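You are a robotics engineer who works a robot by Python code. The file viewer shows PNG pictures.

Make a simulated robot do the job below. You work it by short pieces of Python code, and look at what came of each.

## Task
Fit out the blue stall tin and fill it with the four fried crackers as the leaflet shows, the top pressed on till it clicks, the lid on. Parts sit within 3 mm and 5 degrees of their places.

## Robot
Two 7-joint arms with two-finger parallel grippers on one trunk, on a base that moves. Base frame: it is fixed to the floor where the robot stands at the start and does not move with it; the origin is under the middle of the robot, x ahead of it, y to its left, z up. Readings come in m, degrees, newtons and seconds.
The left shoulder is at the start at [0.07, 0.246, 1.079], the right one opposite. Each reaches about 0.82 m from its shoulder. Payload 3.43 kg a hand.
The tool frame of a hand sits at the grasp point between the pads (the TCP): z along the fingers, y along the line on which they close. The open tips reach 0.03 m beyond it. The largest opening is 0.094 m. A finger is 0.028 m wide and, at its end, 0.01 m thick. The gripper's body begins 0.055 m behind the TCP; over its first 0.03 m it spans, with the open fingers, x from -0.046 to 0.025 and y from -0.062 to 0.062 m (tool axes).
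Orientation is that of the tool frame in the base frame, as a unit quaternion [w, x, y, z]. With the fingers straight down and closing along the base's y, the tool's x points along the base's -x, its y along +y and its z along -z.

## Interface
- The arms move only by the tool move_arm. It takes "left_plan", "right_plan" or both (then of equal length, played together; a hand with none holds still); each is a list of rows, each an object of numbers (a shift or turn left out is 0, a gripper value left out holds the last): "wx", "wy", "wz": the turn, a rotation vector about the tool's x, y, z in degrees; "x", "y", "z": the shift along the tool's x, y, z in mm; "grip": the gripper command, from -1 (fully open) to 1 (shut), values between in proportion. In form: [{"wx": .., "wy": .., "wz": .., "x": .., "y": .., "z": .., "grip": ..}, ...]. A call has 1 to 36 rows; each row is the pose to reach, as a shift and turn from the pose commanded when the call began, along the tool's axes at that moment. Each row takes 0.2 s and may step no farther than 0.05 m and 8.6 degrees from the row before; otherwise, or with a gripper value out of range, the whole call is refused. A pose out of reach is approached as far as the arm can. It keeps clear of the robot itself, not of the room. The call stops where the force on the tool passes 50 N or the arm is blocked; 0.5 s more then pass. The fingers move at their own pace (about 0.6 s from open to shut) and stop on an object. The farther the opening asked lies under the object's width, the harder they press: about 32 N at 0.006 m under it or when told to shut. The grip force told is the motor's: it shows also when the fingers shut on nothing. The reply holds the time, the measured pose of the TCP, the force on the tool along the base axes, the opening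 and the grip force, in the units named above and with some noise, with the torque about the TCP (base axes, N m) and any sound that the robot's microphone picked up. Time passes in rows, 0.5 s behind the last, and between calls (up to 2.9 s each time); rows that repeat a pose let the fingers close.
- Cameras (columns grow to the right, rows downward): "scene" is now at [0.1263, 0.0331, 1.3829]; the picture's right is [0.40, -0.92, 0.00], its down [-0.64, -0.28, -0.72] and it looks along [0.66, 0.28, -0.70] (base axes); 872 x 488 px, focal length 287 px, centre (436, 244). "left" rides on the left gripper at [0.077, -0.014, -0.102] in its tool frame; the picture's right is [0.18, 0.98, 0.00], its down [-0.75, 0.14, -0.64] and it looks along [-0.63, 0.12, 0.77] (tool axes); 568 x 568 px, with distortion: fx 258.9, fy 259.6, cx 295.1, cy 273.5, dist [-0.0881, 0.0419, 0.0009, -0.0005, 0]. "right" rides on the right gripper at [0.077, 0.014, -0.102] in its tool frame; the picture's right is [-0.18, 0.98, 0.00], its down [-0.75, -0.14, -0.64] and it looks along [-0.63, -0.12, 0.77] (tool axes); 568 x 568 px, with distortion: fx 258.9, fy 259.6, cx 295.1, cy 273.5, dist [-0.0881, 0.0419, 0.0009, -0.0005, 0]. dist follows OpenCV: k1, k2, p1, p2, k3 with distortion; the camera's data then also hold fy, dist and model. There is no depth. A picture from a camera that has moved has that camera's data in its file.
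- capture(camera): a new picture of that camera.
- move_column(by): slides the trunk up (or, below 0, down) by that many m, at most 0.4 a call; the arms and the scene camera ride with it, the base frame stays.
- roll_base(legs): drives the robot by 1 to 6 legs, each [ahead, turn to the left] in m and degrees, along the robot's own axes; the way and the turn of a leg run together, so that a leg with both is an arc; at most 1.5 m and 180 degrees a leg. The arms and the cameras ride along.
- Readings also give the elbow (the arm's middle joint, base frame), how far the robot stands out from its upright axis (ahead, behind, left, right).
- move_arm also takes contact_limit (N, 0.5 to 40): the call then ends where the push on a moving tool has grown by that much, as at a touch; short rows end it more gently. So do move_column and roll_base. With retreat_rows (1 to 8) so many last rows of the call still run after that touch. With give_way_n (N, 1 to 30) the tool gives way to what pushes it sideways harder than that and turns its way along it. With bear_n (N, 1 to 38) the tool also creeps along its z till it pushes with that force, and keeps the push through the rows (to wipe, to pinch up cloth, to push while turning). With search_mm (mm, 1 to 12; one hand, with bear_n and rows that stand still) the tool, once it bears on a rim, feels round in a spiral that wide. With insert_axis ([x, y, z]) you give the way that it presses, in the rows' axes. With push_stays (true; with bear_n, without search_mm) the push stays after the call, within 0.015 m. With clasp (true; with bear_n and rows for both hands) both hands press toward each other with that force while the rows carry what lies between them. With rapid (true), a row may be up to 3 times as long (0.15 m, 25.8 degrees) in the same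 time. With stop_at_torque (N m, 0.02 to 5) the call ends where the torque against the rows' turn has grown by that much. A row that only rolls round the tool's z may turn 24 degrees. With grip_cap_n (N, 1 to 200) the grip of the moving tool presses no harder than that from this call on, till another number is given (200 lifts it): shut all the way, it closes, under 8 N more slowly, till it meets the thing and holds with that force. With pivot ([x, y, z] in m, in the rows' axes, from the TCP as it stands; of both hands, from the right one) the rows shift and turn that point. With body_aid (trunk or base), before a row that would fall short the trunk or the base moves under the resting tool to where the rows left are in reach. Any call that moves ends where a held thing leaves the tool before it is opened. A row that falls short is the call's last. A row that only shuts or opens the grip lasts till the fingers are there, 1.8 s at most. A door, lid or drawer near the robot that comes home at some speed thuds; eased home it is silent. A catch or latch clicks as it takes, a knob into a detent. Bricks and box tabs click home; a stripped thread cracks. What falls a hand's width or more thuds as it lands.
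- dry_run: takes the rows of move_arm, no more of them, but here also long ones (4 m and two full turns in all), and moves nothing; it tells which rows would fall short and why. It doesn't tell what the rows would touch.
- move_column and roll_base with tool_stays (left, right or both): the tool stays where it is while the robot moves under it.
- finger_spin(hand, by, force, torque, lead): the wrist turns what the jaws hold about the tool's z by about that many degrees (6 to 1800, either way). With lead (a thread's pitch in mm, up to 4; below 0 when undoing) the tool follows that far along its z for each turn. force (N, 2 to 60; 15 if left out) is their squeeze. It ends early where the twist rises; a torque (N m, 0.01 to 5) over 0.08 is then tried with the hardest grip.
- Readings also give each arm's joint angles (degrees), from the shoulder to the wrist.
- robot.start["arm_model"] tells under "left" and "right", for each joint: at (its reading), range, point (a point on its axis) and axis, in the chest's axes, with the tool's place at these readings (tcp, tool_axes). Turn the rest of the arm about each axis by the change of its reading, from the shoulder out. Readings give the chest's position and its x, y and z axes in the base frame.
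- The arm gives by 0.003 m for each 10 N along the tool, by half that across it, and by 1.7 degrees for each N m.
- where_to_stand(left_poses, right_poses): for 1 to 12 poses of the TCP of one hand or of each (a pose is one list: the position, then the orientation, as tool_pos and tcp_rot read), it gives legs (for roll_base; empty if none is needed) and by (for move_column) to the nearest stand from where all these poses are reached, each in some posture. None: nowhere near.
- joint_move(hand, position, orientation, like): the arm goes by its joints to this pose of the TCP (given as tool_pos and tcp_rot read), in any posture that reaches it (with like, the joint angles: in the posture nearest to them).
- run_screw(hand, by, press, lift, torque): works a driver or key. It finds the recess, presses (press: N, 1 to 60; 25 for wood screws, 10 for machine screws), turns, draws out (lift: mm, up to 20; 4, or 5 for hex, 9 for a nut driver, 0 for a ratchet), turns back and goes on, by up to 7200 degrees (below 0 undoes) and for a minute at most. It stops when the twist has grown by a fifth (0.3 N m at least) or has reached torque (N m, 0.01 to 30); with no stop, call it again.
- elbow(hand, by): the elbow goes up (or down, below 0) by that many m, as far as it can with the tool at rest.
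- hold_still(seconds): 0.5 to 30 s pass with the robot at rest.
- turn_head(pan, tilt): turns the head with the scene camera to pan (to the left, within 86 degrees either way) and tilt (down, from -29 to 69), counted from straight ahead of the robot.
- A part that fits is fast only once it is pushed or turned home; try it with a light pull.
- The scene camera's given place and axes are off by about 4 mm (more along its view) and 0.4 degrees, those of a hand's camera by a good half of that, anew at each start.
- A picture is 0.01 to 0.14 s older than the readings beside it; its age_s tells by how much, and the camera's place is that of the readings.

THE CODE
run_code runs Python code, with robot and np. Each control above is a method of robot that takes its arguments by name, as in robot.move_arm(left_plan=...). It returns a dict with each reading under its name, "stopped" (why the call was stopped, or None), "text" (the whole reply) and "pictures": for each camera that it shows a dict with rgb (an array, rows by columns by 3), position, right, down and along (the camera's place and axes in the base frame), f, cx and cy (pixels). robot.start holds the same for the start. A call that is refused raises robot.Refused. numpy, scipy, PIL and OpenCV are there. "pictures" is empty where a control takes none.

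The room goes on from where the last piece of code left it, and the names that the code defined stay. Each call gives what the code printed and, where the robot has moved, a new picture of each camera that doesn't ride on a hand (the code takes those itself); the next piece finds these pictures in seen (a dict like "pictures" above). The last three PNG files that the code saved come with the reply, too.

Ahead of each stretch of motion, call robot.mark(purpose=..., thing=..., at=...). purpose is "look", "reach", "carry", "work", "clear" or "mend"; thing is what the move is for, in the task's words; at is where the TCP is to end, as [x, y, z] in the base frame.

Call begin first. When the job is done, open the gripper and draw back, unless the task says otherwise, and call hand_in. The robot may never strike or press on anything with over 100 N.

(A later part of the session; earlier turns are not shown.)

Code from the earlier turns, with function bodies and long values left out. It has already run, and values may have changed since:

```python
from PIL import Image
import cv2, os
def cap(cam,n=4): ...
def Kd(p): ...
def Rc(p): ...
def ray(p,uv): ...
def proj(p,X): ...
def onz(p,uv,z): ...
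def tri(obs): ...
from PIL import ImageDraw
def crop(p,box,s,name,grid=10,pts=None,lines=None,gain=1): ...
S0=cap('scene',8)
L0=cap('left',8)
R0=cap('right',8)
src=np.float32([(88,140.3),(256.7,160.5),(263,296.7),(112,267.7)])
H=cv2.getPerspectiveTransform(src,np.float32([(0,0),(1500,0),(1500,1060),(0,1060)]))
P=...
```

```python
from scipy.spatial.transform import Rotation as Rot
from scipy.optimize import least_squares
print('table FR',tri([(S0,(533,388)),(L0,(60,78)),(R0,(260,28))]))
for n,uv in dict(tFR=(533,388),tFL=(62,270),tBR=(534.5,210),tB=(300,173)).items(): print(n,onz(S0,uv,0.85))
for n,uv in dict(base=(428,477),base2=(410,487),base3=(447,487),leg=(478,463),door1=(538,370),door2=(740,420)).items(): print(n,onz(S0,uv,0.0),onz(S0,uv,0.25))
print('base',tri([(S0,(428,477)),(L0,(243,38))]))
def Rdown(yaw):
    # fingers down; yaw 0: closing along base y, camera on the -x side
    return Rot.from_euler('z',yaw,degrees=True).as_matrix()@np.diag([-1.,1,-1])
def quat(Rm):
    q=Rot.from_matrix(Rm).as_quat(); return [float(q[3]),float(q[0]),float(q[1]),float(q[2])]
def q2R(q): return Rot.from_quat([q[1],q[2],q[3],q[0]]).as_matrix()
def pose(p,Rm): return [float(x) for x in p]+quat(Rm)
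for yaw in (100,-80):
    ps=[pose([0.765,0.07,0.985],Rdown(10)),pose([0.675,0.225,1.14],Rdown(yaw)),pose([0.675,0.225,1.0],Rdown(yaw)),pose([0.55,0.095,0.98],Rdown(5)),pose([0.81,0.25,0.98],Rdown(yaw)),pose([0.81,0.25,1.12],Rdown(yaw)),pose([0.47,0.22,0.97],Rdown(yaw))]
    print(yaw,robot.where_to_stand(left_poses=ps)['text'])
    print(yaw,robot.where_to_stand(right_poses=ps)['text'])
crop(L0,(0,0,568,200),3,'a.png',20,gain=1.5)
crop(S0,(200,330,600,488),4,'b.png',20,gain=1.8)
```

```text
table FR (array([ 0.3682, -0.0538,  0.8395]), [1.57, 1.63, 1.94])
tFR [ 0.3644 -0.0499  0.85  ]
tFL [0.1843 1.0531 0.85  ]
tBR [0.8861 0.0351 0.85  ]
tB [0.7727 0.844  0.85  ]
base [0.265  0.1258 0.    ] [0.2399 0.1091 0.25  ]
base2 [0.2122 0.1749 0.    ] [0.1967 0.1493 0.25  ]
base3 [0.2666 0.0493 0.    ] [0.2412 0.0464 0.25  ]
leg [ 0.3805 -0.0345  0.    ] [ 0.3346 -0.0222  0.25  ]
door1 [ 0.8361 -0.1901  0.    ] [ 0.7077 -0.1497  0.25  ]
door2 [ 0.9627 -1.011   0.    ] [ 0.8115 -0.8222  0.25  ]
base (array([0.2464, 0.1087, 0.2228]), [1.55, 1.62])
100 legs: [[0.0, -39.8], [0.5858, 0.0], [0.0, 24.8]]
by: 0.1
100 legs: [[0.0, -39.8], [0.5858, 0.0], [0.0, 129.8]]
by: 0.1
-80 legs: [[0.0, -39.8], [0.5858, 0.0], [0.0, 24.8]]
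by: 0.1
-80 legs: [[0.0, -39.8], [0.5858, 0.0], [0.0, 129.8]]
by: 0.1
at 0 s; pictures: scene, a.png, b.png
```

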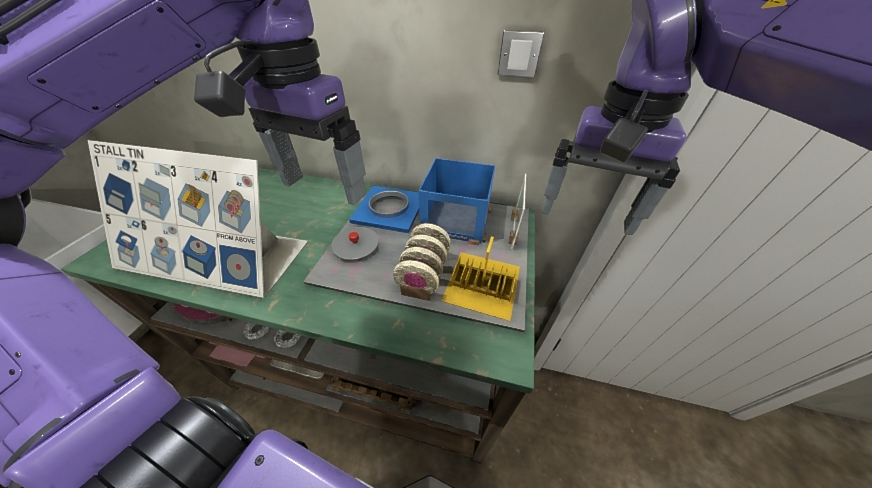

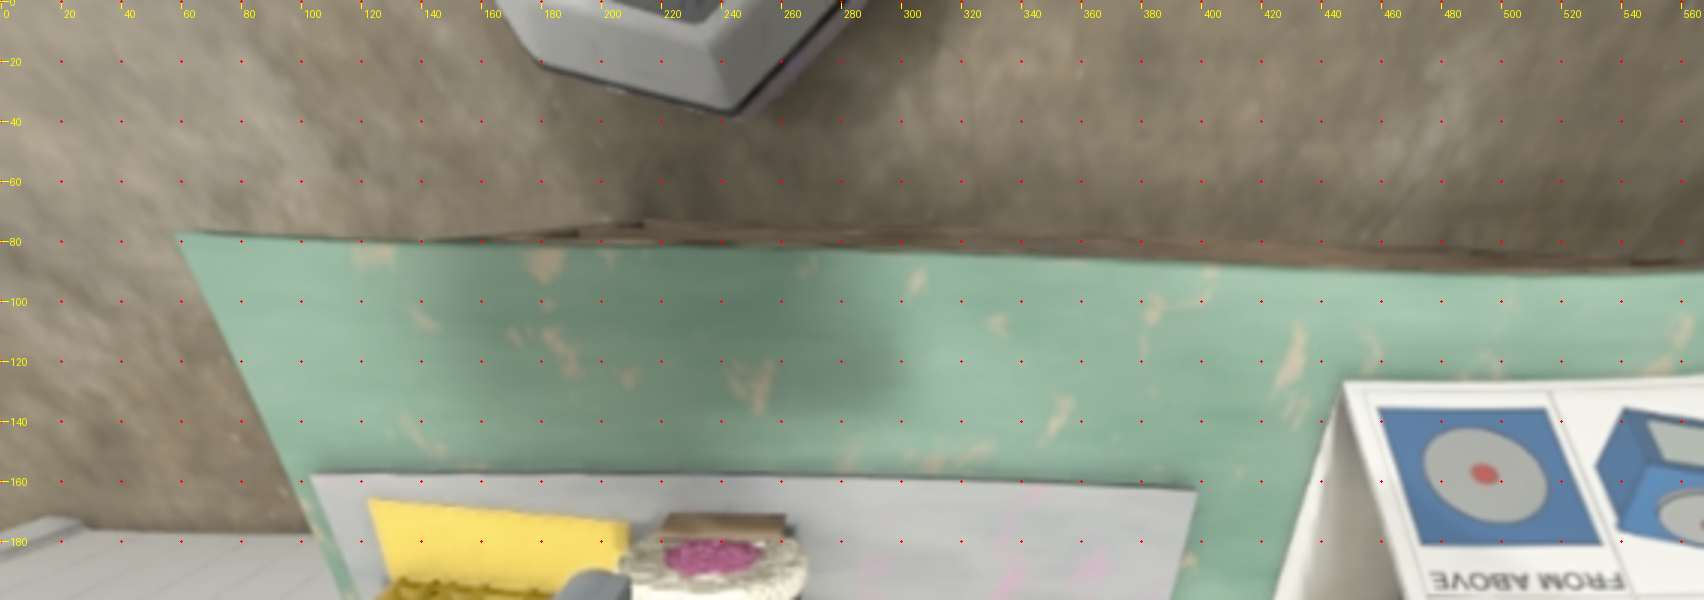

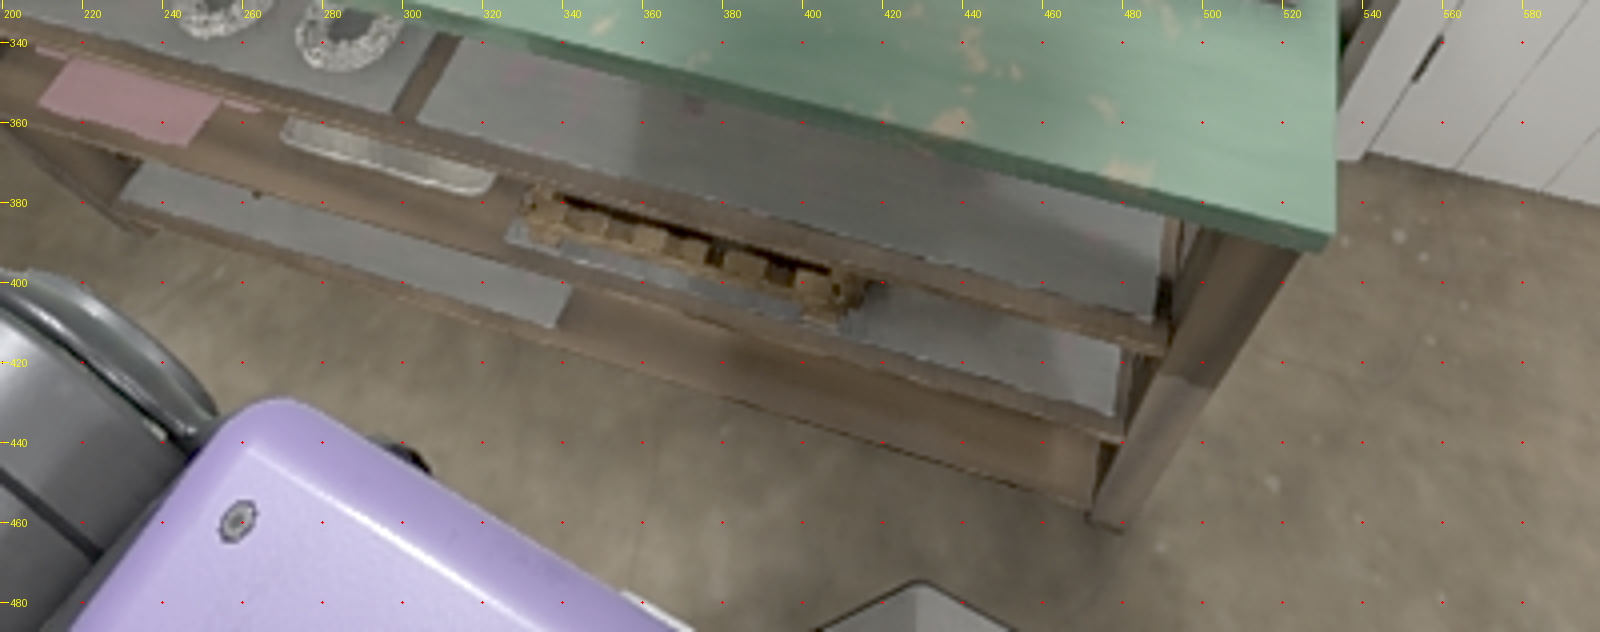

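```python
TH=np.radians(9.3); U=np.array([np.cos(TH),np.sin(TH),0]); V=np.array([-np.sin(TH),np.cos(TH),0]); Z=np.array([0,0,1.])
def uv(p): return np.array([p@U,p@V,p[2]])
for px in [(165,0),(180,22),(245,38),(280,0),(284,2),(247,41)]:
    print(px,[ (onz(L0,px,z)[:2],np.linalg.norm(onz(L0,px,z)[:2]).round(3)) for z in (0.05,0.22)])
print('leaflet TR',tri([(S0,(256.7,160.5)),(L0,(567-67.2,567-255.2))]),'BR',tri([(S0,(263,296.7)),(L0,(447.5,127))]))
crop(R0,(200,100,380,310),6,'a.png',10,gain=1.5)
crop(S0,(480,0,872,488),3,'b.png',20,gain=1.3)
AM=robot.start['arm_model']
def fk(hand,q,full=False):
    m=AM[hand]; T=np.eye(4); pts=[];axs=[]
    for i in range(7):
        a=np.array(m['axis'][i]);a=a/np.linalg.norm(a);p=np.array(m['point'][i])
        pts.append(T[:3,:3]@p+T[:3,3]);axs.append(T[:3,:3]@a)
        Rm=Rot.from_rotvec(a*np.radians(q[i]-m['at'][i])).as_matrix()
        Ti=np.eye(4);Ti[:3,:3]=Rm;Ti[:3,3]=p-Rm@p;T=T@Ti
    tcp=T[:3,:3]@np.array(m['tcp'])+T[:3,3]; Rt=T[:3,:3]@np.array(m['tool_axes']).T
    return (tcp,Rt,np.array(pts),np.array(axs)) if full else (tcp,Rt)
for j4 in (2,10,20,30,40,50,60,90,120,144):
    q=list(AM['left']['at']);q[3]=j4;t,r,pts,ax=fk('left',q,True);print(j4,np.linalg.norm(pts[5]-pts[1]))
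print(fk('left',[0]*7,True))
```

```text
(165, 0) [(array([ 0.2031, -0.1876]), np.float64(0.276)), (array([ 0.2145, -0.1238]), np.float64(0.248))]
(180, 22) [(array([ 0.2452, -0.1449]), np.float64(0.285)), (array([ 0.2509, -0.0869]), np.float64(0.266))]
(245, 38) [(array([0.2429, 0.0855]), np.float64(0.257)), (array([0.2489, 0.1122]), np.float64(0.273))]
(280, 0) [(array([0.1253, 0.1985]), np.float64(0.235)), (array([0.1473, 0.2099]), np.float64(0.256))]
(284, 2) [(array([0.1272, 0.2127]), np.float64(0.248)), (array([0.149 , 0.2222]), np.float64(0.267))]
(247, 41) [(array([0.2498, 0.0934]), np.float64(0.267)), (array([0.2549, 0.119 ]), np.float64(0.281))]
leaflet TR (array([0.4563, 0.5532, 1.1133]), [0.12, 0.25]) BR (array([0.3152, 0.5276, 0.8636]), [0.23, 0.36])
2 0.6249964904430724
10 0.6268564428673411
20 0.6249089148082111
30 0.6182299591844748
40 0.606871213955762
50 0.5909205820782172
60 0.57050169716086
90 0.4841919632857424
120 0.3653885577816327
144 0.25279594704366404
(array([ 0.0699,  0.2463, -0.8139]), array([[-1.    , -0.    , -0.    ],
       [-0.    ,  1.    ,  0.0001],
       [ 0.    ,  0.0001, -1.    ]]), array([[ 0.0699,  0.1769,  0.0001],
       [ 0.0699,  0.2461,  0.0001],
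       [ 0.07  ,  0.2461, -0.0868],
       [ 0.0403,  0.2461, -0.2895],
       [ 0.07  ,  0.2462, -0.3965],
       [ 0.0699,  0.2462, -0.6239],
       [ 0.0699,  0.2463, -0.6789]]), array([[ 0.    , -1.    , -0.0001],
       [ 1.    ,  0.    ,  0.0001],
       [-0.0001, -0.0001,  1.    ],
       [ 0.    ,  1.    ,  0.0001],
       [-0.    , -0.0001,  1.    ],
       [ 0.    , -0.866 ,  0.5001],
       [ 0.    , -0.0001,  1.    ]]))
at 0 s; pictures: a.png, b.png
```

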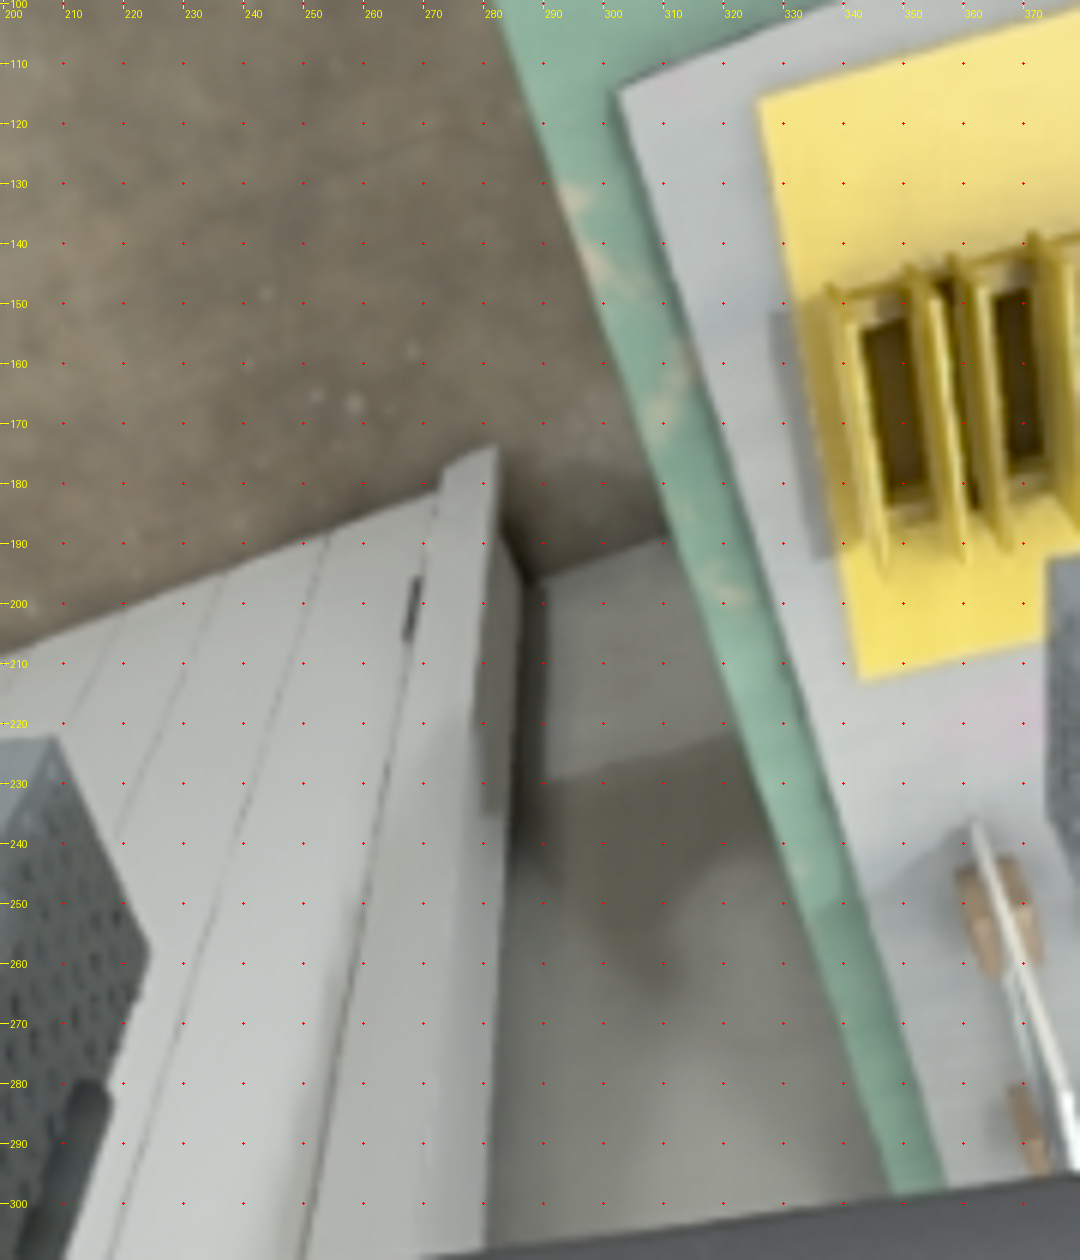

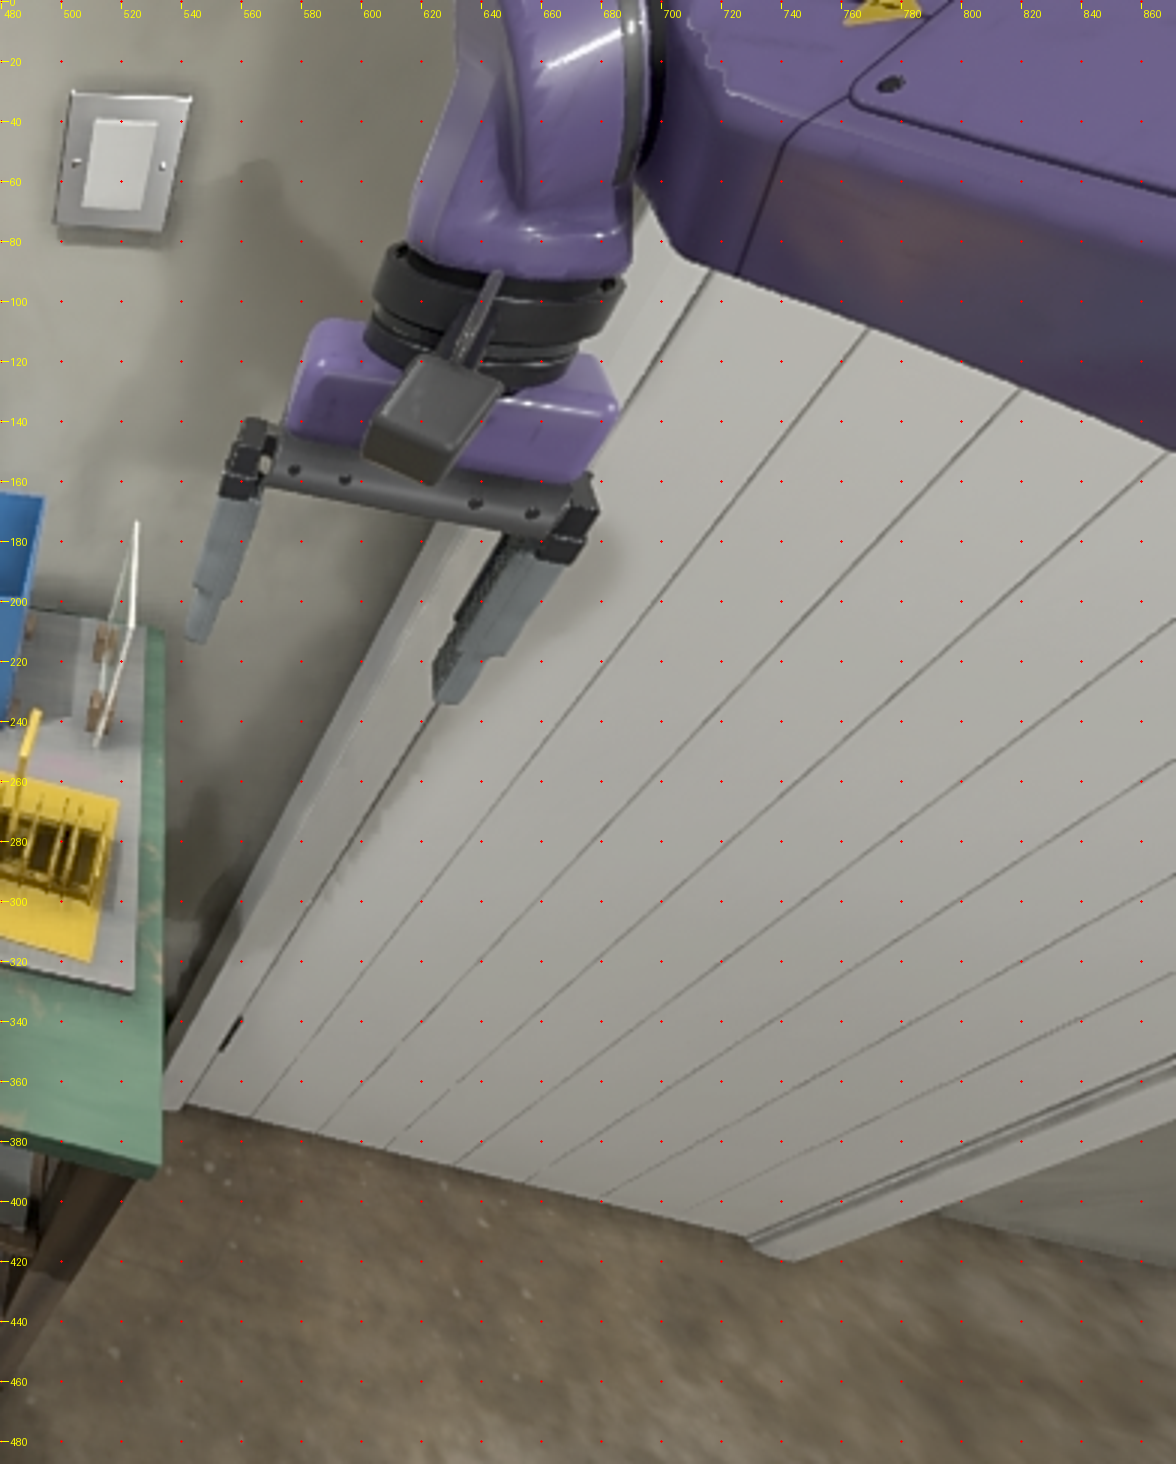

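```python
print('wall',uv(onz(R0,(290,195.5),0)),uv(onz(R0,(309,189),0)),uv(onz(S0,(795,404),0)),uv(onz(S0,(868,421),0)),'door',uv(onz(R0,(282,173.5),0)),uv(onz(R0,(250,190),0)))
for k,v in P.items(): print(k,uv(tri(v)[0]))
for n,px in dict(FL=(418.3,190),FR=(488,200.3),BR=(494.8,164.7),BL=(434.7,157.5)).items(): print('tin',n,uv(onz(S0,px,0.99)))
for n,px in dict(F=(523.5,209),B=(525.3,173)).items(): print('pane',n,uv(onz(S0,px,0.985)))
for px in [(505,30),(543,33),(534,77),(497,75)]:
    v=ray(S0,px);print('switch',uv(S0['position']+v*(0.92-S0['position']@U)/(v@U)))
def W(u,v,z): return U*u+V*v+Z*z
def ik(hand,p,Rm,q0,chest,Rch):
    m=AM[hand];lo,hi=np.array(m['range']).T
    pl=Rch.T@(p-chest);Rl=Rch.T@Rm
    def f(q):
        t,r=fk(hand,q);return np.r_[(t-pl)*1000,np.degrees(Rot.from_matrix(r@Rl.T).as_rotvec())*3,(q-q0)*0.01]
    s=least_squares(f,np.clip(q0,lo+.1,hi-.1),bounds=(lo,hi));return s.x,np.linalg.norm(s.fun[:6])
def RT(a): return Rdown(9.3+a)
for (bu,bv,h,cz) in [(0.035,-0.01,-55,1.18)]:
    chest=W(bu,bv,cz);Rch=Rot.from_euler('z',h+9.3,degrees=True).as_matrix();q=np.array(AM['left']['at'])
    for n,(p,a) in dict(a=((.6,-.05,1.15),-20),pane=((.77,-.055,.99),0),paneup=((.77,-.055,1.14),0),ins0=((.70,.11,1.14),-90),ins=((.70,.11,1.0),-90),rack=((.558,.006,.98),-5),rack1=((.785,.11,1.14),-90),rack2=((.785,.11,.98),-90),c1=((.5,.15,.97),-90),c4=((.85,.11,1.13),-90),c4b=((.85,.11,.98),-90),top=((.705,.31,.9),-90),lid=((.593,.342,.9),-60)).items():
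        q,e=ik('left',W(*p),RT(a),q,chest,Rch);t,r,pts,ax=fk('left',q,True)
        print(n,q.round(0),round(e,2),'elbow',uv(chest+Rch@pts[3]).round(3),'sh',uv(chest+Rch@pts[1]).round(3))
```

```text
wall [ 0.9053 -0.2942  0.    ] [ 0.9055 -0.1915  0.    ] [ 0.9171 -1.4186  0.    ] [ 0.9143 -1.6772  0.    ] door [ 0.7857 -0.291  -0.    ] [ 0.8074 -0.4746  0.    ]
boardFR [ 0.4598 -0.0928  0.8532]
boardFL [0.4546 0.4066 0.8651]
rackFR [ 0.4717 -0.0625  0.8561]
rackFL [0.4855 0.087  0.854 ]
rackBL [0.64   0.0733 0.8575]
rackBR [ 0.6291 -0.0753  0.8556]
tinFL [0.6966 0.1983 0.9858]
tinBL [0.8705 0.2016 0.9842]
hF [0.5365 0.008  0.9775]
hB [0.5829 0.0036 0.9788]
paneFb [ 0.697  -0.0528  0.8449]
paneFt [ 0.693  -0.0563  0.979 ]
knob [0.5915 0.3417 0.8982]
topFR [0.6711 0.225  0.8781]
tin FL [0.6962 0.1989 0.99  ]
tin FR [0.6948 0.0287 0.99  ]
tin BR [0.8668 0.0301 0.99  ]
tin BL [0.8665 0.2009 0.99  ]
pane F [ 0.6878 -0.0536  0.985 ]
pane B [ 0.8511 -0.0534  0.985 ]
switch [0.92   0.0548 1.2824]
switch [ 0.92   -0.0263  1.2797]
switch [ 0.92   -0.0269  1.1957]
switch [0.92   0.0593 1.1948]
a [ 137.   95.   73.  116.   -5. -164.  134.] 0.02 elbow [0.52  0.233 1.178] sh [0.277 0.074 1.18 ]
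pane [ 116.   84.   62.   82.  -53. -106.   86.] 0.0 elbow [0.543 0.192 1.192] sh [0.277 0.074 1.18 ]
paneup [ 133.   78.   64.   75.  -34. -137.  102.] 0.0 elbow [0.546 0.174 1.229] sh [0.277 0.074 1.18 ]
ins0 [ 103.  110.  106.   99.  -16. -164.   28.] 0.01 elbow [0.467 0.294 1.173] sh [0.277 0.074 1.18 ]
ins [ 123.  120.   72.  106.  -53. -134.    1.] 0.0 elbow [0.439 0.304 1.107] sh [0.277 0.074 1.18 ]
rack [ 105.  119.   77.  136.  -56. -116.  107.] 0.01 elbow [0.433 0.317 1.145] sh [0.277 0.074 1.18 ]
rack1 [ 122.   96.   88.   75.  -28. -163.   15.] 0.01 elbow [0.515 0.241 1.179] sh [0.277 0.074 1.18 ]
rack2 [ 124.  106.   64.   82.  -60. -118.  -17.] 0.0 elbow [0.49  0.268 1.14 ] sh [0.277 0.074 1.18 ]
c1 [ 76. 147.  90. 144. -58. -99.  -8.] 25.17 elbow [0.3   0.359 1.234] sh [0.277 0.074 1.18 ]
c4 [ 104.   83.  103.   50.  -48. -146.  -12.] 0.01 elbow [0.544 0.186 1.203] sh [0.277 0.074 1.18 ]
c4b [  90.   90.   88.   58.  -55. -107.  -33.] 0.0 elbow [0.531 0.215 1.179] sh [0.277 0.074 1.18 ]
top [ 94. 130.  75.  86. -64. -93. -51.] 0.0 elbow [0.379 0.346 1.162] sh [0.277 0.074 1.18 ]
lid [ 68. 147.  74. 106. -59. -69. -33.] 0.01 elbow [0.303 0.353 1.259] sh [0.277 0.074 1.18 ]
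at 0 s; pictures: none, as the robot has not moved
```

```python
X,e=tri([(S0,(414.7,280.3)),(L0,(237,185)),(R0,(514,62))]);print(uv(X),e)
for a,b in [((240,209),(507,104)),((242.5,231.5),(500.5,138.5)),((244,251),(496,169))]:
    X,e=tri([(L0,a),(R0,b)]);print(uv(X),e)
def rx(a,ax):
    ax=np.array(ax,float);K=np.array([[0,-ax[2],ax[1]],[ax[2],0,-ax[0]],[-ax[1],ax[0],0]]);return np.eye(3)+np.sin(a)*K+(1-np.cos(a))*K@K
A6=np.array([0,-.866,.5])
def ikan(pl,Rl,sw):
    # analytic, left arm, chest frame; sw=0 elbow outward level, + up
    S=np.array([.0699,.2461,0]);Wp=pl-Rl[:,2]*0.19;d=Wp-S;D=np.linalg.norm(d)
    e0=np.array([-.0296,0,-.2895]);f0=np.array([.0296,0,-.3344]);l1,l2=np.linalg.norm(e0),np.linalg.norm(f0)
    c=(D*D-l1*l1-l2*l2)/(2*l1*l2)
    if abs(c)>1: return None
    q4=np.arccos(c)+np.arccos(e0@f0/l1/l2)
    w0=e0+rx(q4,[0,1,0])@f0
    def fr(a,b):
        a=a/np.linalg.norm(a);b=b-a*(a@b);b/=np.linalg.norm(b);return np.array([a,b,np.cross(a,b)]).T
    n=d/D;o=np.cross(Z,n);o/=np.linalg.norm(o);up=np.cross(n,o);eb=o*np.cos(sw)+up*np.sin(sw)
    Rs=fr(d,eb)@fr(w0,e0).T
    a,b,c=Rot.from_matrix(Rs).as_euler('YXZ',degrees=True)
    wr=lambda x,c=0:(x-c+180)%360-180+c
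    out=[]
    for s in [(-a,b,c),(-a+180,180-b,c+180)]:
        Rw=(Rs@rx(q4,[0,1,0])).T@Rl@np.diag([-1.,1,-1])
        z=Rw[:,2];cc=(z[2]-.25)/.75
        if abs(cc)>1: return None
        q6=-np.arccos(cc);z6=rx(q6,A6)@Z;q5=np.arctan2(z[1],z[0])-np.arctan2(z6[1],z6[0])
        R7=(rx(q5,Z)@rx(q6,A6)).T@Rw;q7=np.arctan2(R7[1,0],R7[0,0])
        out.append(np.array([wr(s[0],52),wr(s[1],62),wr(s[2]),np.degrees(q4),wr(np.degrees(q5)),np.degrees(q6),np.degrees(q7)]))
    lo,hi=np.array(AM['left']['range']).T
    mg=[min((q-lo).min(),(hi-q).min()) for q in out];i=int(np.argmax(mg))
    return out[i],mg[i],S+Rs@e0,D
t,r=fk('left',AM['left']['at']);print([ikan(t,r,np.radians(s)) for s in (0,10,20)])
```

```text
[0.4842 0.145  0.9083] [1.7, 1.21, 3.48]
[0.5248 0.1447 0.9056] [0.07, 0.13]
[0.5662 0.1445 0.9054] [0.95, 1.25]
[0.607  0.1434 0.907 ] [0.97, 1.25]
[(array([ 149.5895,   62.6494,   74.6387,  104.1105,   27.7805, -170.1756,  128.1175]), np.float64(-6.175603736790293), array([0.1568, 0.4901, 0.1326]), np.float64(0.43177651481292956)), (array([ -14.8018,  120.906 , -124.5139,  104.1105,   13.9349, -150.1745,  104.5813]), np.float64(13.825507689700771), array([0.1294, 0.482 , 0.1597]), np.float64(0.43177651481292956)), (array([  -3.5877,  126.5172, -139.3539,  104.1105,    9.9101, -138.8808,   90.243 ]), np.float64(7.646131239432179), array([0.1041, 0.4673, 0.186 ]), np.float64(0.43177651481292956))]
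at 0 s; pictures: none, as the robot has not moved
```

```python
TG=dict(pane=((.77,-.055,.99),0),paneup=((.77,-.055,1.10),0),ins0=((.70,.115,1.14),-90),ins=((.70,.115,1.0),-90),rack=((.558,.006,.985),-5),rackup=((.60,.0,1.09),-30),rack1=((.785,.115,1.13),-90),rack2=((.785,.115,.985),-90),c1=((.495,.145,.965),-90),c1up=((.53,.145,1.08),-90),c4=((.845,.115,1.11),-90),c4b=((.845,.115,.98),-90),top=((.71,.31,.905),-90),top1=((.727,.115,1.06),-90),lid=((.593,.342,.91),-45))
def score(bu,bv,h,cz,vb=False):
    chest=W(bu,bv,cz);Rch=rx(np.radians(h+9.3),Z);res=[]
    for n,(p,a) in TG.items():
        pl=Rch.T@(W(*p)-chest);Rl=Rch.T@RT(a);best=(-99,None,None)
        for s in range(-30,91,15):
            o=ikan(pl,Rl,np.radians(s))
            if o and o[1]>best[0] and o[0][2]>-30: best=(o[1],s,o)
        res.append(best[0])
        if vb: print(n,round(best[0]),best[1],best[2][0].round(0),uv(chest+Rch@best[2][2]).round(2),round(best[2][3],3)) if best[2] else print(n,None)
    return min(res),list(TG)[int(np.argmin(res))]
rs=[]
for bv in (-.1,-.15,-.2,-.25,-.3,-.35,-.39):
    bu=0.36-np.sqrt(0.31**2-min(0,bv+0.1)**2)
    for h in (-10,-20,-30,-40,-50):
        for cz in (1.18,1.24):
            rs.append((*score(bu,bv,h,cz),round(bu,3),bv,h,cz))
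rs.sort(key=lambda r:-r[0])
for r in rs[:25]: print(r)
score(*rs[0][2:],True)
```

```text
(np.float64(11.564014254090239), 'rack', np.float64(0.123), -0.3, -20, 1.24)
(np.float64(11.5025601375323), 'c1', np.float64(0.067), -0.2, -30, 1.24)
(np.float64(9.270690315000394), 'rack', np.float64(0.177), -0.35, -10, 1.18)
(np.float64(7.609512940408308), 'ins0', np.float64(0.177), -0.35, -10, 1.24)
(np.float64(6.82364204072843), 'c1', np.float64(0.089), -0.25, -30, 1.24)
(np.float64(6.1877537738909325), 'c1', np.float64(0.05), -0.1, -30, 1.24)
(np.float64(6.02290801032575), 'rackup', np.float64(0.054), -0.15, -30, 1.24)
(np.float64(5.284336238428978), 'c1up', np.float64(0.177), -0.35, -20, 1.24)
(np.float64(3.726596163836973), 'c1', np.float64(0.05), -0.1, -30, 1.18)
(np.float64(3.7036629730488357), 'c1up', np.float64(0.054), -0.15, -40, 1.24)
(np.float64(3.152343020408324), 'c1', np.float64(0.05), -0.1, -40, 1.24)
(np.float64(2.4570116256118695), 'rack', np.float64(0.25), -0.39, -10, 1.24)
(np.float64(0.7522214393876538), 'c1', np.float64(0.25), -0.39, -10, 1.18)
(np.float64(0.5783830103583227), 'c1', np.float64(0.05), -0.1, -40, 1.18)
(np.float64(-0.010801928097066593), 'c1', np.float64(0.089), -0.25, -30, 1.18)
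(np.float64(-0.47373754367248466), 'c1up', np.float64(0.123), -0.3, -30, 1.24)
(np.float64(-0.86163478215758), 'rackup', np.float64(0.054), -0.15, -30, 1.18)
(np.float64(-1.154208885391995), 'ins0', np.float64(0.067), -0.2, -30, 1.18)
(np.float64(-2.248066865855094), 'c1', np.float64(0.177), -0.35, -20, 1.18)
(np.float64(-2.481927466405182), 'c1up', np.float64(0.067), -0.2, -40, 1.24)
(np.float64(-4.097640908645076), 'c1', np.float64(0.054), -0.15, -40, 1.18)
(np.float64(-4.463939393417547), 'ins0', np.float64(0.123), -0.3, -20, 1.18)
(np.float64(-7.499752010631198), 'c1', np.float64(0.123), -0.3, -30, 1.18)
(np.float64(-7.906872423635718), 'c1', np.float64(0.177), -0.35, -30, 1.18)
(np.float64(-7.972072486923707), 'c1up', np.float64(0.25), -0.39, -20, 1.24)
pane 59 15 [105.  68.  60.  85. -56. -90.  61.] [0.49 0.1  1.26] 0.502
paneup 48 0 [ 102.   70.   83.   85.  -48. -116.   73.] [0.48 0.11 1.26] 0.501
ins0 25 -15 [ 145.   95.   53.   90.  -42. -138.  -21.] [0.39 0.18 1.23] 0.483
ins 47 0 [ 123.   97.   52.   92.  -62. -103.  -41.] [0.37 0.18 1.22] 0.478
rack 12 -30 [ 143.  131.   40.  132.  -65. -138.   79.] [0.27 0.15 1.09] 0.309
rackup 19 -15 [ 132.  107.   61.  125.  -43. -135.   61.] [0.34 0.19 1.19] 0.342
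rack1 44 0 [ 118.   76.   67.   65.  -45. -120.  -41.] [0.45 0.13 1.28] 0.558
rack2 64 15 [103.  76.  62.  66. -53. -91. -55.] [0.46 0.13 1.25] 0.556
c1 14 30 [ 57. 133.  90. 126. -68. -67. -59.] [0.21 0.18 1.33] 0.336
c1up 16 -15 [ 109.  131.   86.  123.  -46. -133.  -29.] [0.21 0.19 1.19] 0.351
c4 34 -15 [  91.   59.  105.   36.  -60. -124.  -50.] [0.52 0.07 1.25] 0.612
c4b 33 0 [  78.   58.   98.   35.  -61. -101.  -62.] [0.52 0.07 1.21] 0.613
top 34 30 [ 71.  79.  76.  36. -42. -81. -94.] [0.44 0.14 1.21] 0.612
top1 16 75 [154.  38. -29.  85.  -2. -63. -86.] [0.45 0.04 1.43] 0.499
lid 43 45 [ 36. 104.  97.  65. -38. -65. -55.] [0.35 0.19 1.27] 0.558
at 0 s; pictures: none, as the robot has not moved
```

```python
print(score(0.11,-0.27,-26,1.24,True))
goal=W(0.11,-0.27,0);hd=-26+9.3
Rch=rx(np.radians(hd),Z)
robot.mark(purpose='reach',thing='window pane of the tin',at=[float(x) for x in goal+Rch@np.array([0.3645,0.2961,1.36])])
chord=np.degrees(np.arctan2(goal[1],goal[0]));print(goal,chord,np.linalg.norm(goal))
r=robot.roll_base(legs=[[0,float(chord-8)]]);print(r['text'])
L1=cap('left');R1=cap('right');S1=cap('scene')
Image.fromarray(np.hstack([L1['rgb'],R1['rgb']])).save('a.png')
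```

```text
pane 57 15 [112.  73.  54.  87. -57. -89.  63.] [0.49 0.12 1.26] 0.494
paneup 48 0 [ 106.   76.   78.   88.  -48. -116.   76.] [0.49 0.12 1.26] 0.492
ins0 25 -15 [ 115.  101.   84.   94.  -40. -139.  -18.] [0.39 0.19 1.23] 0.471
ins 44 0 [ 107.  103.   69.   95.  -62. -103.  -39.] [0.38 0.19 1.22] 0.465
rack 9 -15 [ 121.  126.   55.  135.  -69. -118.   75.] [0.28 0.2  1.15] 0.297
rackup 16 -15 [ 123.  112.   71.  128.  -42. -135.   64.] [0.35 0.2  1.19] 0.331
rack1 27 0 [ 143.   82.   42.   70.  -45. -120.  -38.] [0.45 0.15 1.28] 0.546
rack2 50 15 [120.  83.  44.  70. -54. -91. -52.] [0.46 0.15 1.25] 0.544
c1 8 45 [ 41. 139.  93. 130. -65. -51. -64.] [0.26 0.17 1.39] 0.322
c1up 10 -15 [ 107.  137.   89.  126.  -45. -133.  -26.] [0.21 0.2  1.18] 0.337
c4 43 0 [ 104.   68.   79.   45.  -49. -117.  -49.] [0.51 0.1  1.27] 0.6
c4b 42 0 [  74.   68.  103.   44.  -61. -101.  -57.] [0.51 0.09 1.21] 0.601
top 44 75 [ 123.   72.  -17.   46.   -0.  -65. -108.] [0.48 0.13 1.26] 0.597
top1 49 0 [  84.   98.   97.   89.  -53. -111.  -37.] [0.4  0.19 1.24] 0.487
lid 37 60 [ 24. 110.  95.  71. -26. -56. -62.] [0.38 0.19 1.31] 0.543
(np.float64(8.04515268428463), 'c1')
[ 0.1522 -0.2487  0.    ] -58.53365417791755 0.29154759474226505
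time_s: 3.5
left_tool_pos: [0.4152, -0.221, 1.2007]
left_tcp_rot: [-0.001, 0.553, 0.833, 0.0]
left_force: [1.1, -0.3, 0.5]
left_wrist_torque: [-0.02, 0.0, -0.04]
left_gripper_width: 0.0943
left_finger_force: 0.0
left_joint angles: [169.8, 57.4, 49.7, 104.3, 12.0, -145.8, 99.2]
left_elbow: [0.4862, 0.0724, 1.2467]
right_tool_pos: [0.1563, -0.4633, 1.1683]
right_tcp_rot: [-0.001, 0.554, 0.833, 0.0]
right_force: [0.6, 0.3, -0.6]
right_wrist_torque: [-0.02, 0.0, -0.01]
right_gripper_width: 0.0936
right_finger_force: 0.0
right_joint angles: [142.1, 10.7, 61.8, 70.5, 102.2, 118.3, -170.5]
right_elbow: [-0.1539, -0.3468, 1.3013]
trunk travel left (down, up): [-0.659, 0.181]
robot x, y, heading: [0.0017, 0.0008, -67.2]
stands out: [0.543, 0.272, 0.557, 0.352]
chest position: [0.0006, -0.0006, 1.0785]
chest axes: [[0.3861, -0.9225, 0.0], [0.9225, 0.3861, -0.0007], [0.0006, 0.0003, 1.0]]
head pan, tilt: [23.4, 44.1]
at 3 s; pictures: scene, a.png
```

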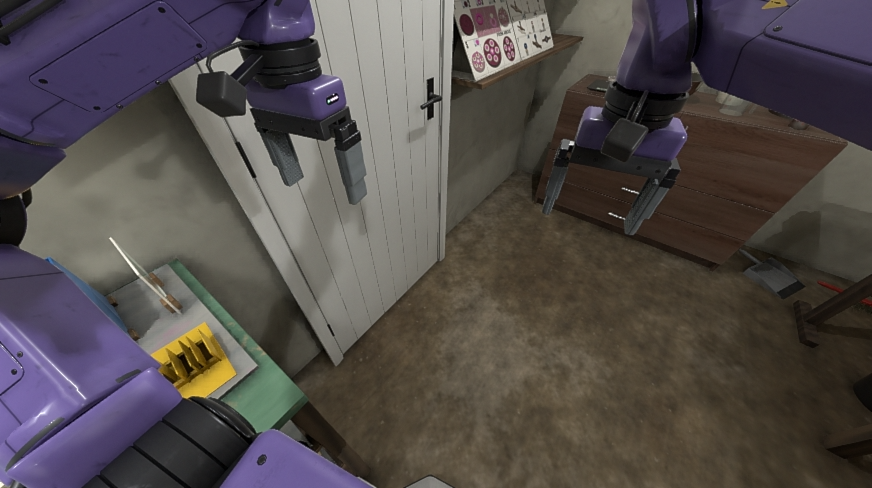

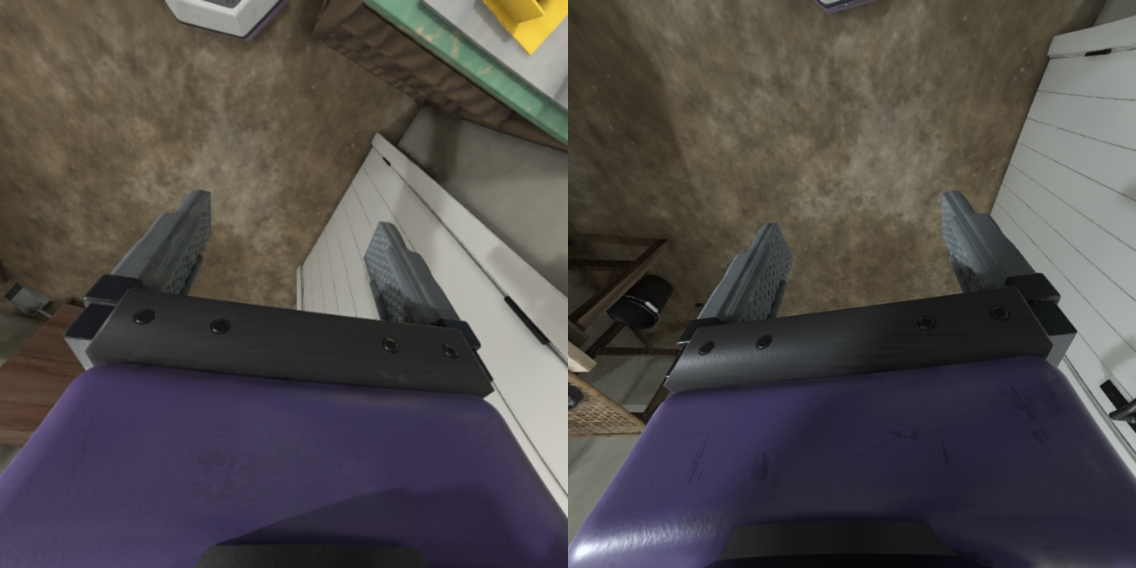

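```python
goal=W(0.115,-0.285,0);hd=-23+9.3
x,y,h=r['robot x, y, heading']
d=goal[:2]-np.array([0.0005,0]);chord=np.degrees(np.arctan2(d[1],d[0]));tn=2*(chord-h);ln=np.linalg.norm(d)*np.radians(tn/2)/np.sin(np.radians(tn/2))
print(ln,tn,hd-h-tn)
r=robot.roll_base(legs=[[float(ln),float(tn)],[0,float(hd-h-tn)]]);print(r['text'])
L2=cap('left',6);R2=cap('right');S2=cap('scene',6)
Image.fromarray(np.hstack([L2['rgb'],R2['rgb']])).save('a.png')
print(uv(np.array(r['chest position'])),uv(np.array(r['left_tool_pos'])))
```

```text
0.3081693131367241 16.78953940832193 36.71046059167807
time_s: 9.7
left_tool_pos: [0.5595, -0.3239, 1.2014]
left_tcp_rot: [0.001, 0.462, 0.887, 0.0]
left_force: [0.4, 0.7, -0.2]
left_wrist_torque: [-0.02, 0.0, -0.04]
left_gripper_width: 0.0943
left_finger_force: 0.0
left_joint angles: [169.8, 57.3, 49.6, 104.2, 12.1, -145.8, 99.1]
left_elbow: [0.5681, -0.0173, 1.248]
right_tool_pos: [0.3575, -0.615, 1.167]
right_tcp_rot: [-0.001, 0.463, 0.886, 0.0]
right_force: [1.0, 0.1, -0.5]
right_wrist_torque: [0.0, 0.01, -0.02]
right_gripper_width: 0.0936
right_finger_force: 0.0
right_joint angles: [142.1, 10.8, 61.8, 70.6, 102.2, 118.3, -170.4]
right_elbow: [0.0285, -0.5648, 1.2972]
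trunk travel left (down, up): [-0.659, 0.181]
robot x, y, heading: [0.1088, -0.1942, -54.9]
stands out: [0.543, 0.272, 0.556, 0.353]
chest position: [0.1078, -0.1952, 1.0793]
chest axes: [[0.5728, -0.8197, -0.0001], [0.8197, 0.5728, -0.0001], [0.0002, 0.0, 1.0]]
head pan, tilt: [23.4, 44.1]
stops so far: 1
stopped in leg 1: the robot was blocked (the scanner: something stands in the base's way); the commanded pose is now the measured one
[ 0.0748 -0.2101  1.0793] [ 0.4998 -0.4101  1.2014]
at 10 s; pictures: scene, a.png
```

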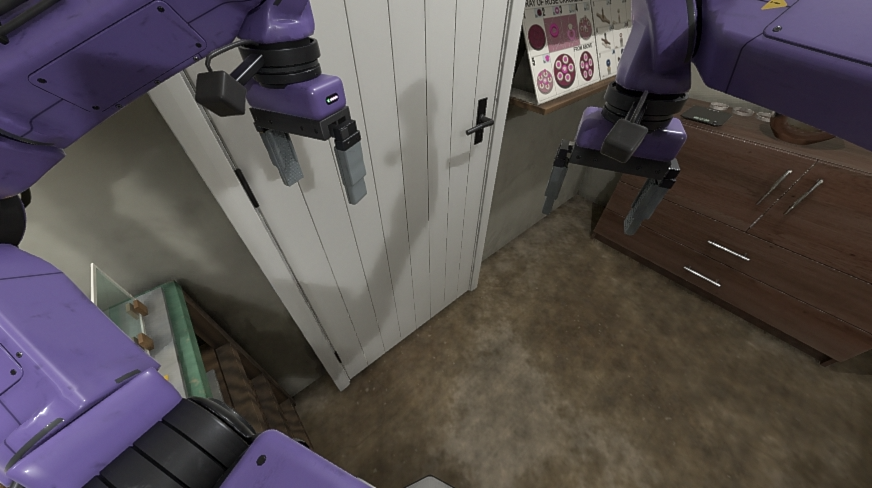

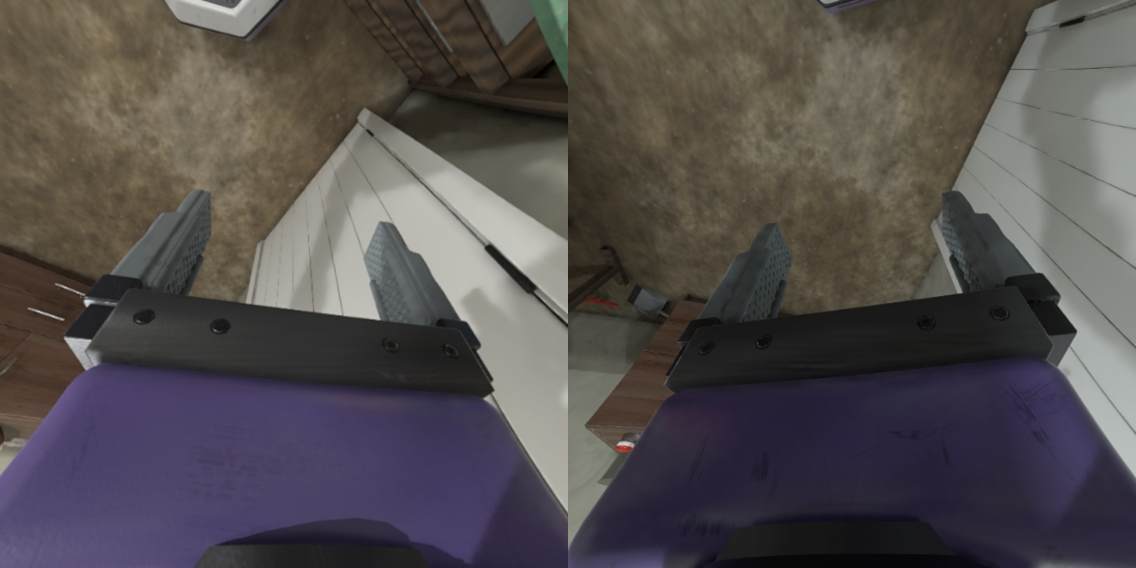

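```python
for h in (-24,-27,-30,-33):
    for cz in (1.2,1.23,1.255): print(h,cz,score(0.075,-0.21,h,cz))
score(0.075,-0.21,-28,1.24,True)
```

```text
-24 1.2 (-99, 'c4')
-24 1.23 (np.float64(4.374197556371826), 'rackup')
-24 1.255 (np.float64(9.630253578997667), 'ins0')
-27 1.2 (np.float64(-3.9787212568323866), 'ins0')
-27 1.23 (np.float64(6.439692999899307), 'ins0')
-27 1.255 (np.float64(8.402220767250014), 'ins0')
-30 1.2 (np.float64(6.36832074007782), 'c1')
-30 1.23 (np.float64(9.617090241117126), 'c1')
-30 1.255 (np.float64(12.179862681891308), 'c1up')
-33 1.2 (np.float64(1.1318030784293), 'c1')
-33 1.23 (np.float64(4.786036633610706), 'c1')
-33 1.255 (np.float64(6.5634168852800485), 'c1up')
pane 66 15 [102.  65.  64.  78. -55. -90.  66.] [0.5  0.13 1.26] 0.522
paneup 48 0 [ 100.   67.   84.   79.  -48. -116.   78.] [0.49 0.13 1.26] 0.521
ins0 26 -15 [ 143.   95.   55.   92.  -41. -138.  -12.] [0.4  0.23 1.23] 0.478
ins 48 0 [ 122.   97.   54.   93.  -62. -103.  -32.] [0.39 0.23 1.22] 0.472
rack 13 -30 [ 150.  128.   33.  131.  -65. -138.   92.] [0.31 0.21 1.09] 0.314
rackup 21 -15 [ 144.  104.   48.  123.  -43. -135.   71.] [0.38 0.23 1.19] 0.351
rack1 44 0 [ 120.   77.   65.   66.  -45. -120.  -33.] [0.46 0.18 1.28] 0.557
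rack2 64 15 [104.  77.  60.  66. -53. -91. -47.] [0.46 0.18 1.25] 0.555
c1 12 15 [ 76. 134.  80. 132. -73. -82. -40.] [0.2  0.26 1.28] 0.309
c1up 16 -15 [ 109.  131.   85.  128.  -44. -133.  -15.] [0.23 0.26 1.18] 0.327
c4 34 -15 [  91.   60.  105.   36.  -60. -124.  -44.] [0.51 0.1  1.25] 0.612
c4b 33 0 [  78.   60.   99.   35.  -61. -101.  -56.] [0.51 0.1  1.21] 0.613
top 51 30 [113.  88.  34.  53. -46. -76. -81.] [0.42 0.21 1.23] 0.586
top1 27 0 [  61.   92.  120.   87.  -53. -111.  -31.] [0.41 0.22 1.24] 0.495
lid 36 45 [ 43. 111.  90.  79. -44. -60. -44.] [0.34 0.25 1.3 ] 0.52
at 10 s; pictures: none, as the robot has not moved
```

```python
hd=-20.5
robot.mark(purpose='reach',thing='window pane of the tin',at=[float(x) for x in np.array([0.108,-0.195,0])+rx(np.radians(hd),Z)@np.array([0.3645,0.2961,1.36])])
r=robot.roll_base(legs=[[0,float(hd+55.0)]]);print(r['text'])
if not r['stopped']:
    L3=cap('left',6);S3=cap('scene',6)
    r=robot.move_column(by=0.16)
    robot.mark(purpose='look',thing='blue stall tin',at=r['left_tool_pos'])
    r=robot.turn_head(pan=55,tilt=45);print(r['text'])
    L4=cap('left',6);S4=cap('scene',6)
    Image.fromarray(np.hstack([L3['rgb'],L4['rgb']])).save('a.png')
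```

```text
time_s: 12.1
left_tool_pos: [0.5518, -0.0437, 1.2008]
left_tcp_rot: [-0.001, 0.177, 0.984, 0.001]
left_force: [0.3, -0.8, 0.1]
left_wrist_torque: [0.02, 0.02, 0.0]
left_gripper_width: 0.0943
left_finger_force: 0.0
left_joint angles: [169.9, 57.2, 49.6, 104.2, 12.1, -145.7, 99.0]
left_elbow: [0.385, 0.2115, 1.2495]
right_tool_pos: [0.5513, -0.3981, 1.1669]
right_tcp_rot: [0.0, 0.178, 0.984, 0.001]
right_force: [0.6, 0.1, 0.3]
right_wrist_torque: [0.0, 0.0, 0.01]
right_gripper_width: 0.0936
right_finger_force: 0.0
right_joint angles: [142.1, 10.8, 61.8, 70.5, 102.1, 118.4, -170.5]
right_elbow: [0.2538, -0.5405, 1.2993]
trunk travel left (down, up): [-0.659, 0.181]
robot x, y, heading: [0.11, -0.1934, -20.4]
stands out: [0.543, 0.272, 0.556, 0.352]
chest position: [0.1075, -0.1933, 1.0786]
chest axes: [[0.9371, -0.3491, 0.0], [0.3491, 0.9371, -0.0005], [0.0002, 0.0005, 1.0]]
head pan, tilt: [23.4, 44.1]
stops so far: 1
time_s: 16.0
left_tool_pos: [0.5516, -0.0452, 1.3615]
left_tcp_rot: [-0.001, 0.177, 0.984, 0.001]
left_force: [0.8, -0.4, 0.7]
left_wrist_torque: [0.05, 0.02, -0.02]
left_gripper_width: 0.0943
left_finger_force: 0.0
left_joint angles: [170.0, 57.2, 49.4, 104.2, 12.1, -145.7, 98.9]
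left_elbow: [0.3886, 0.2105, 1.4085]
right_tool_pos: [0.5516, -0.3987, 1.3267]
right_tcp_rot: [0.0, 0.178, 0.984, 0.001]
right_force: [-0.5, 0.2, -0.2]
right_wrist_torque: [0.0, -0.04, 0.0]
right_gripper_width: 0.0936
right_finger_force: 0.1
right_joint angles: [142.0, 10.8, 62.0, 70.6, 101.9, 118.5, -170.5]
right_elbow: [0.2569, -0.543, 1.4611]
trunk travel left (down, up): [-0.819, 0.021]
robot x, y, heading: [0.11, -0.1934, -20.4]
stands out: [0.543, 0.272, 0.556, 0.353]
chest position: [0.1072, -0.1956, 1.2381]
chest axes: [[0.937, -0.3493, -0.0002], [0.3493, 0.937, -0.0001], [0.0002, 0.0001, 1.0]]
head pan, tilt: [55.1, 45.1]
stops so far: 1
at 16 s; pictures: scene, a.png
```

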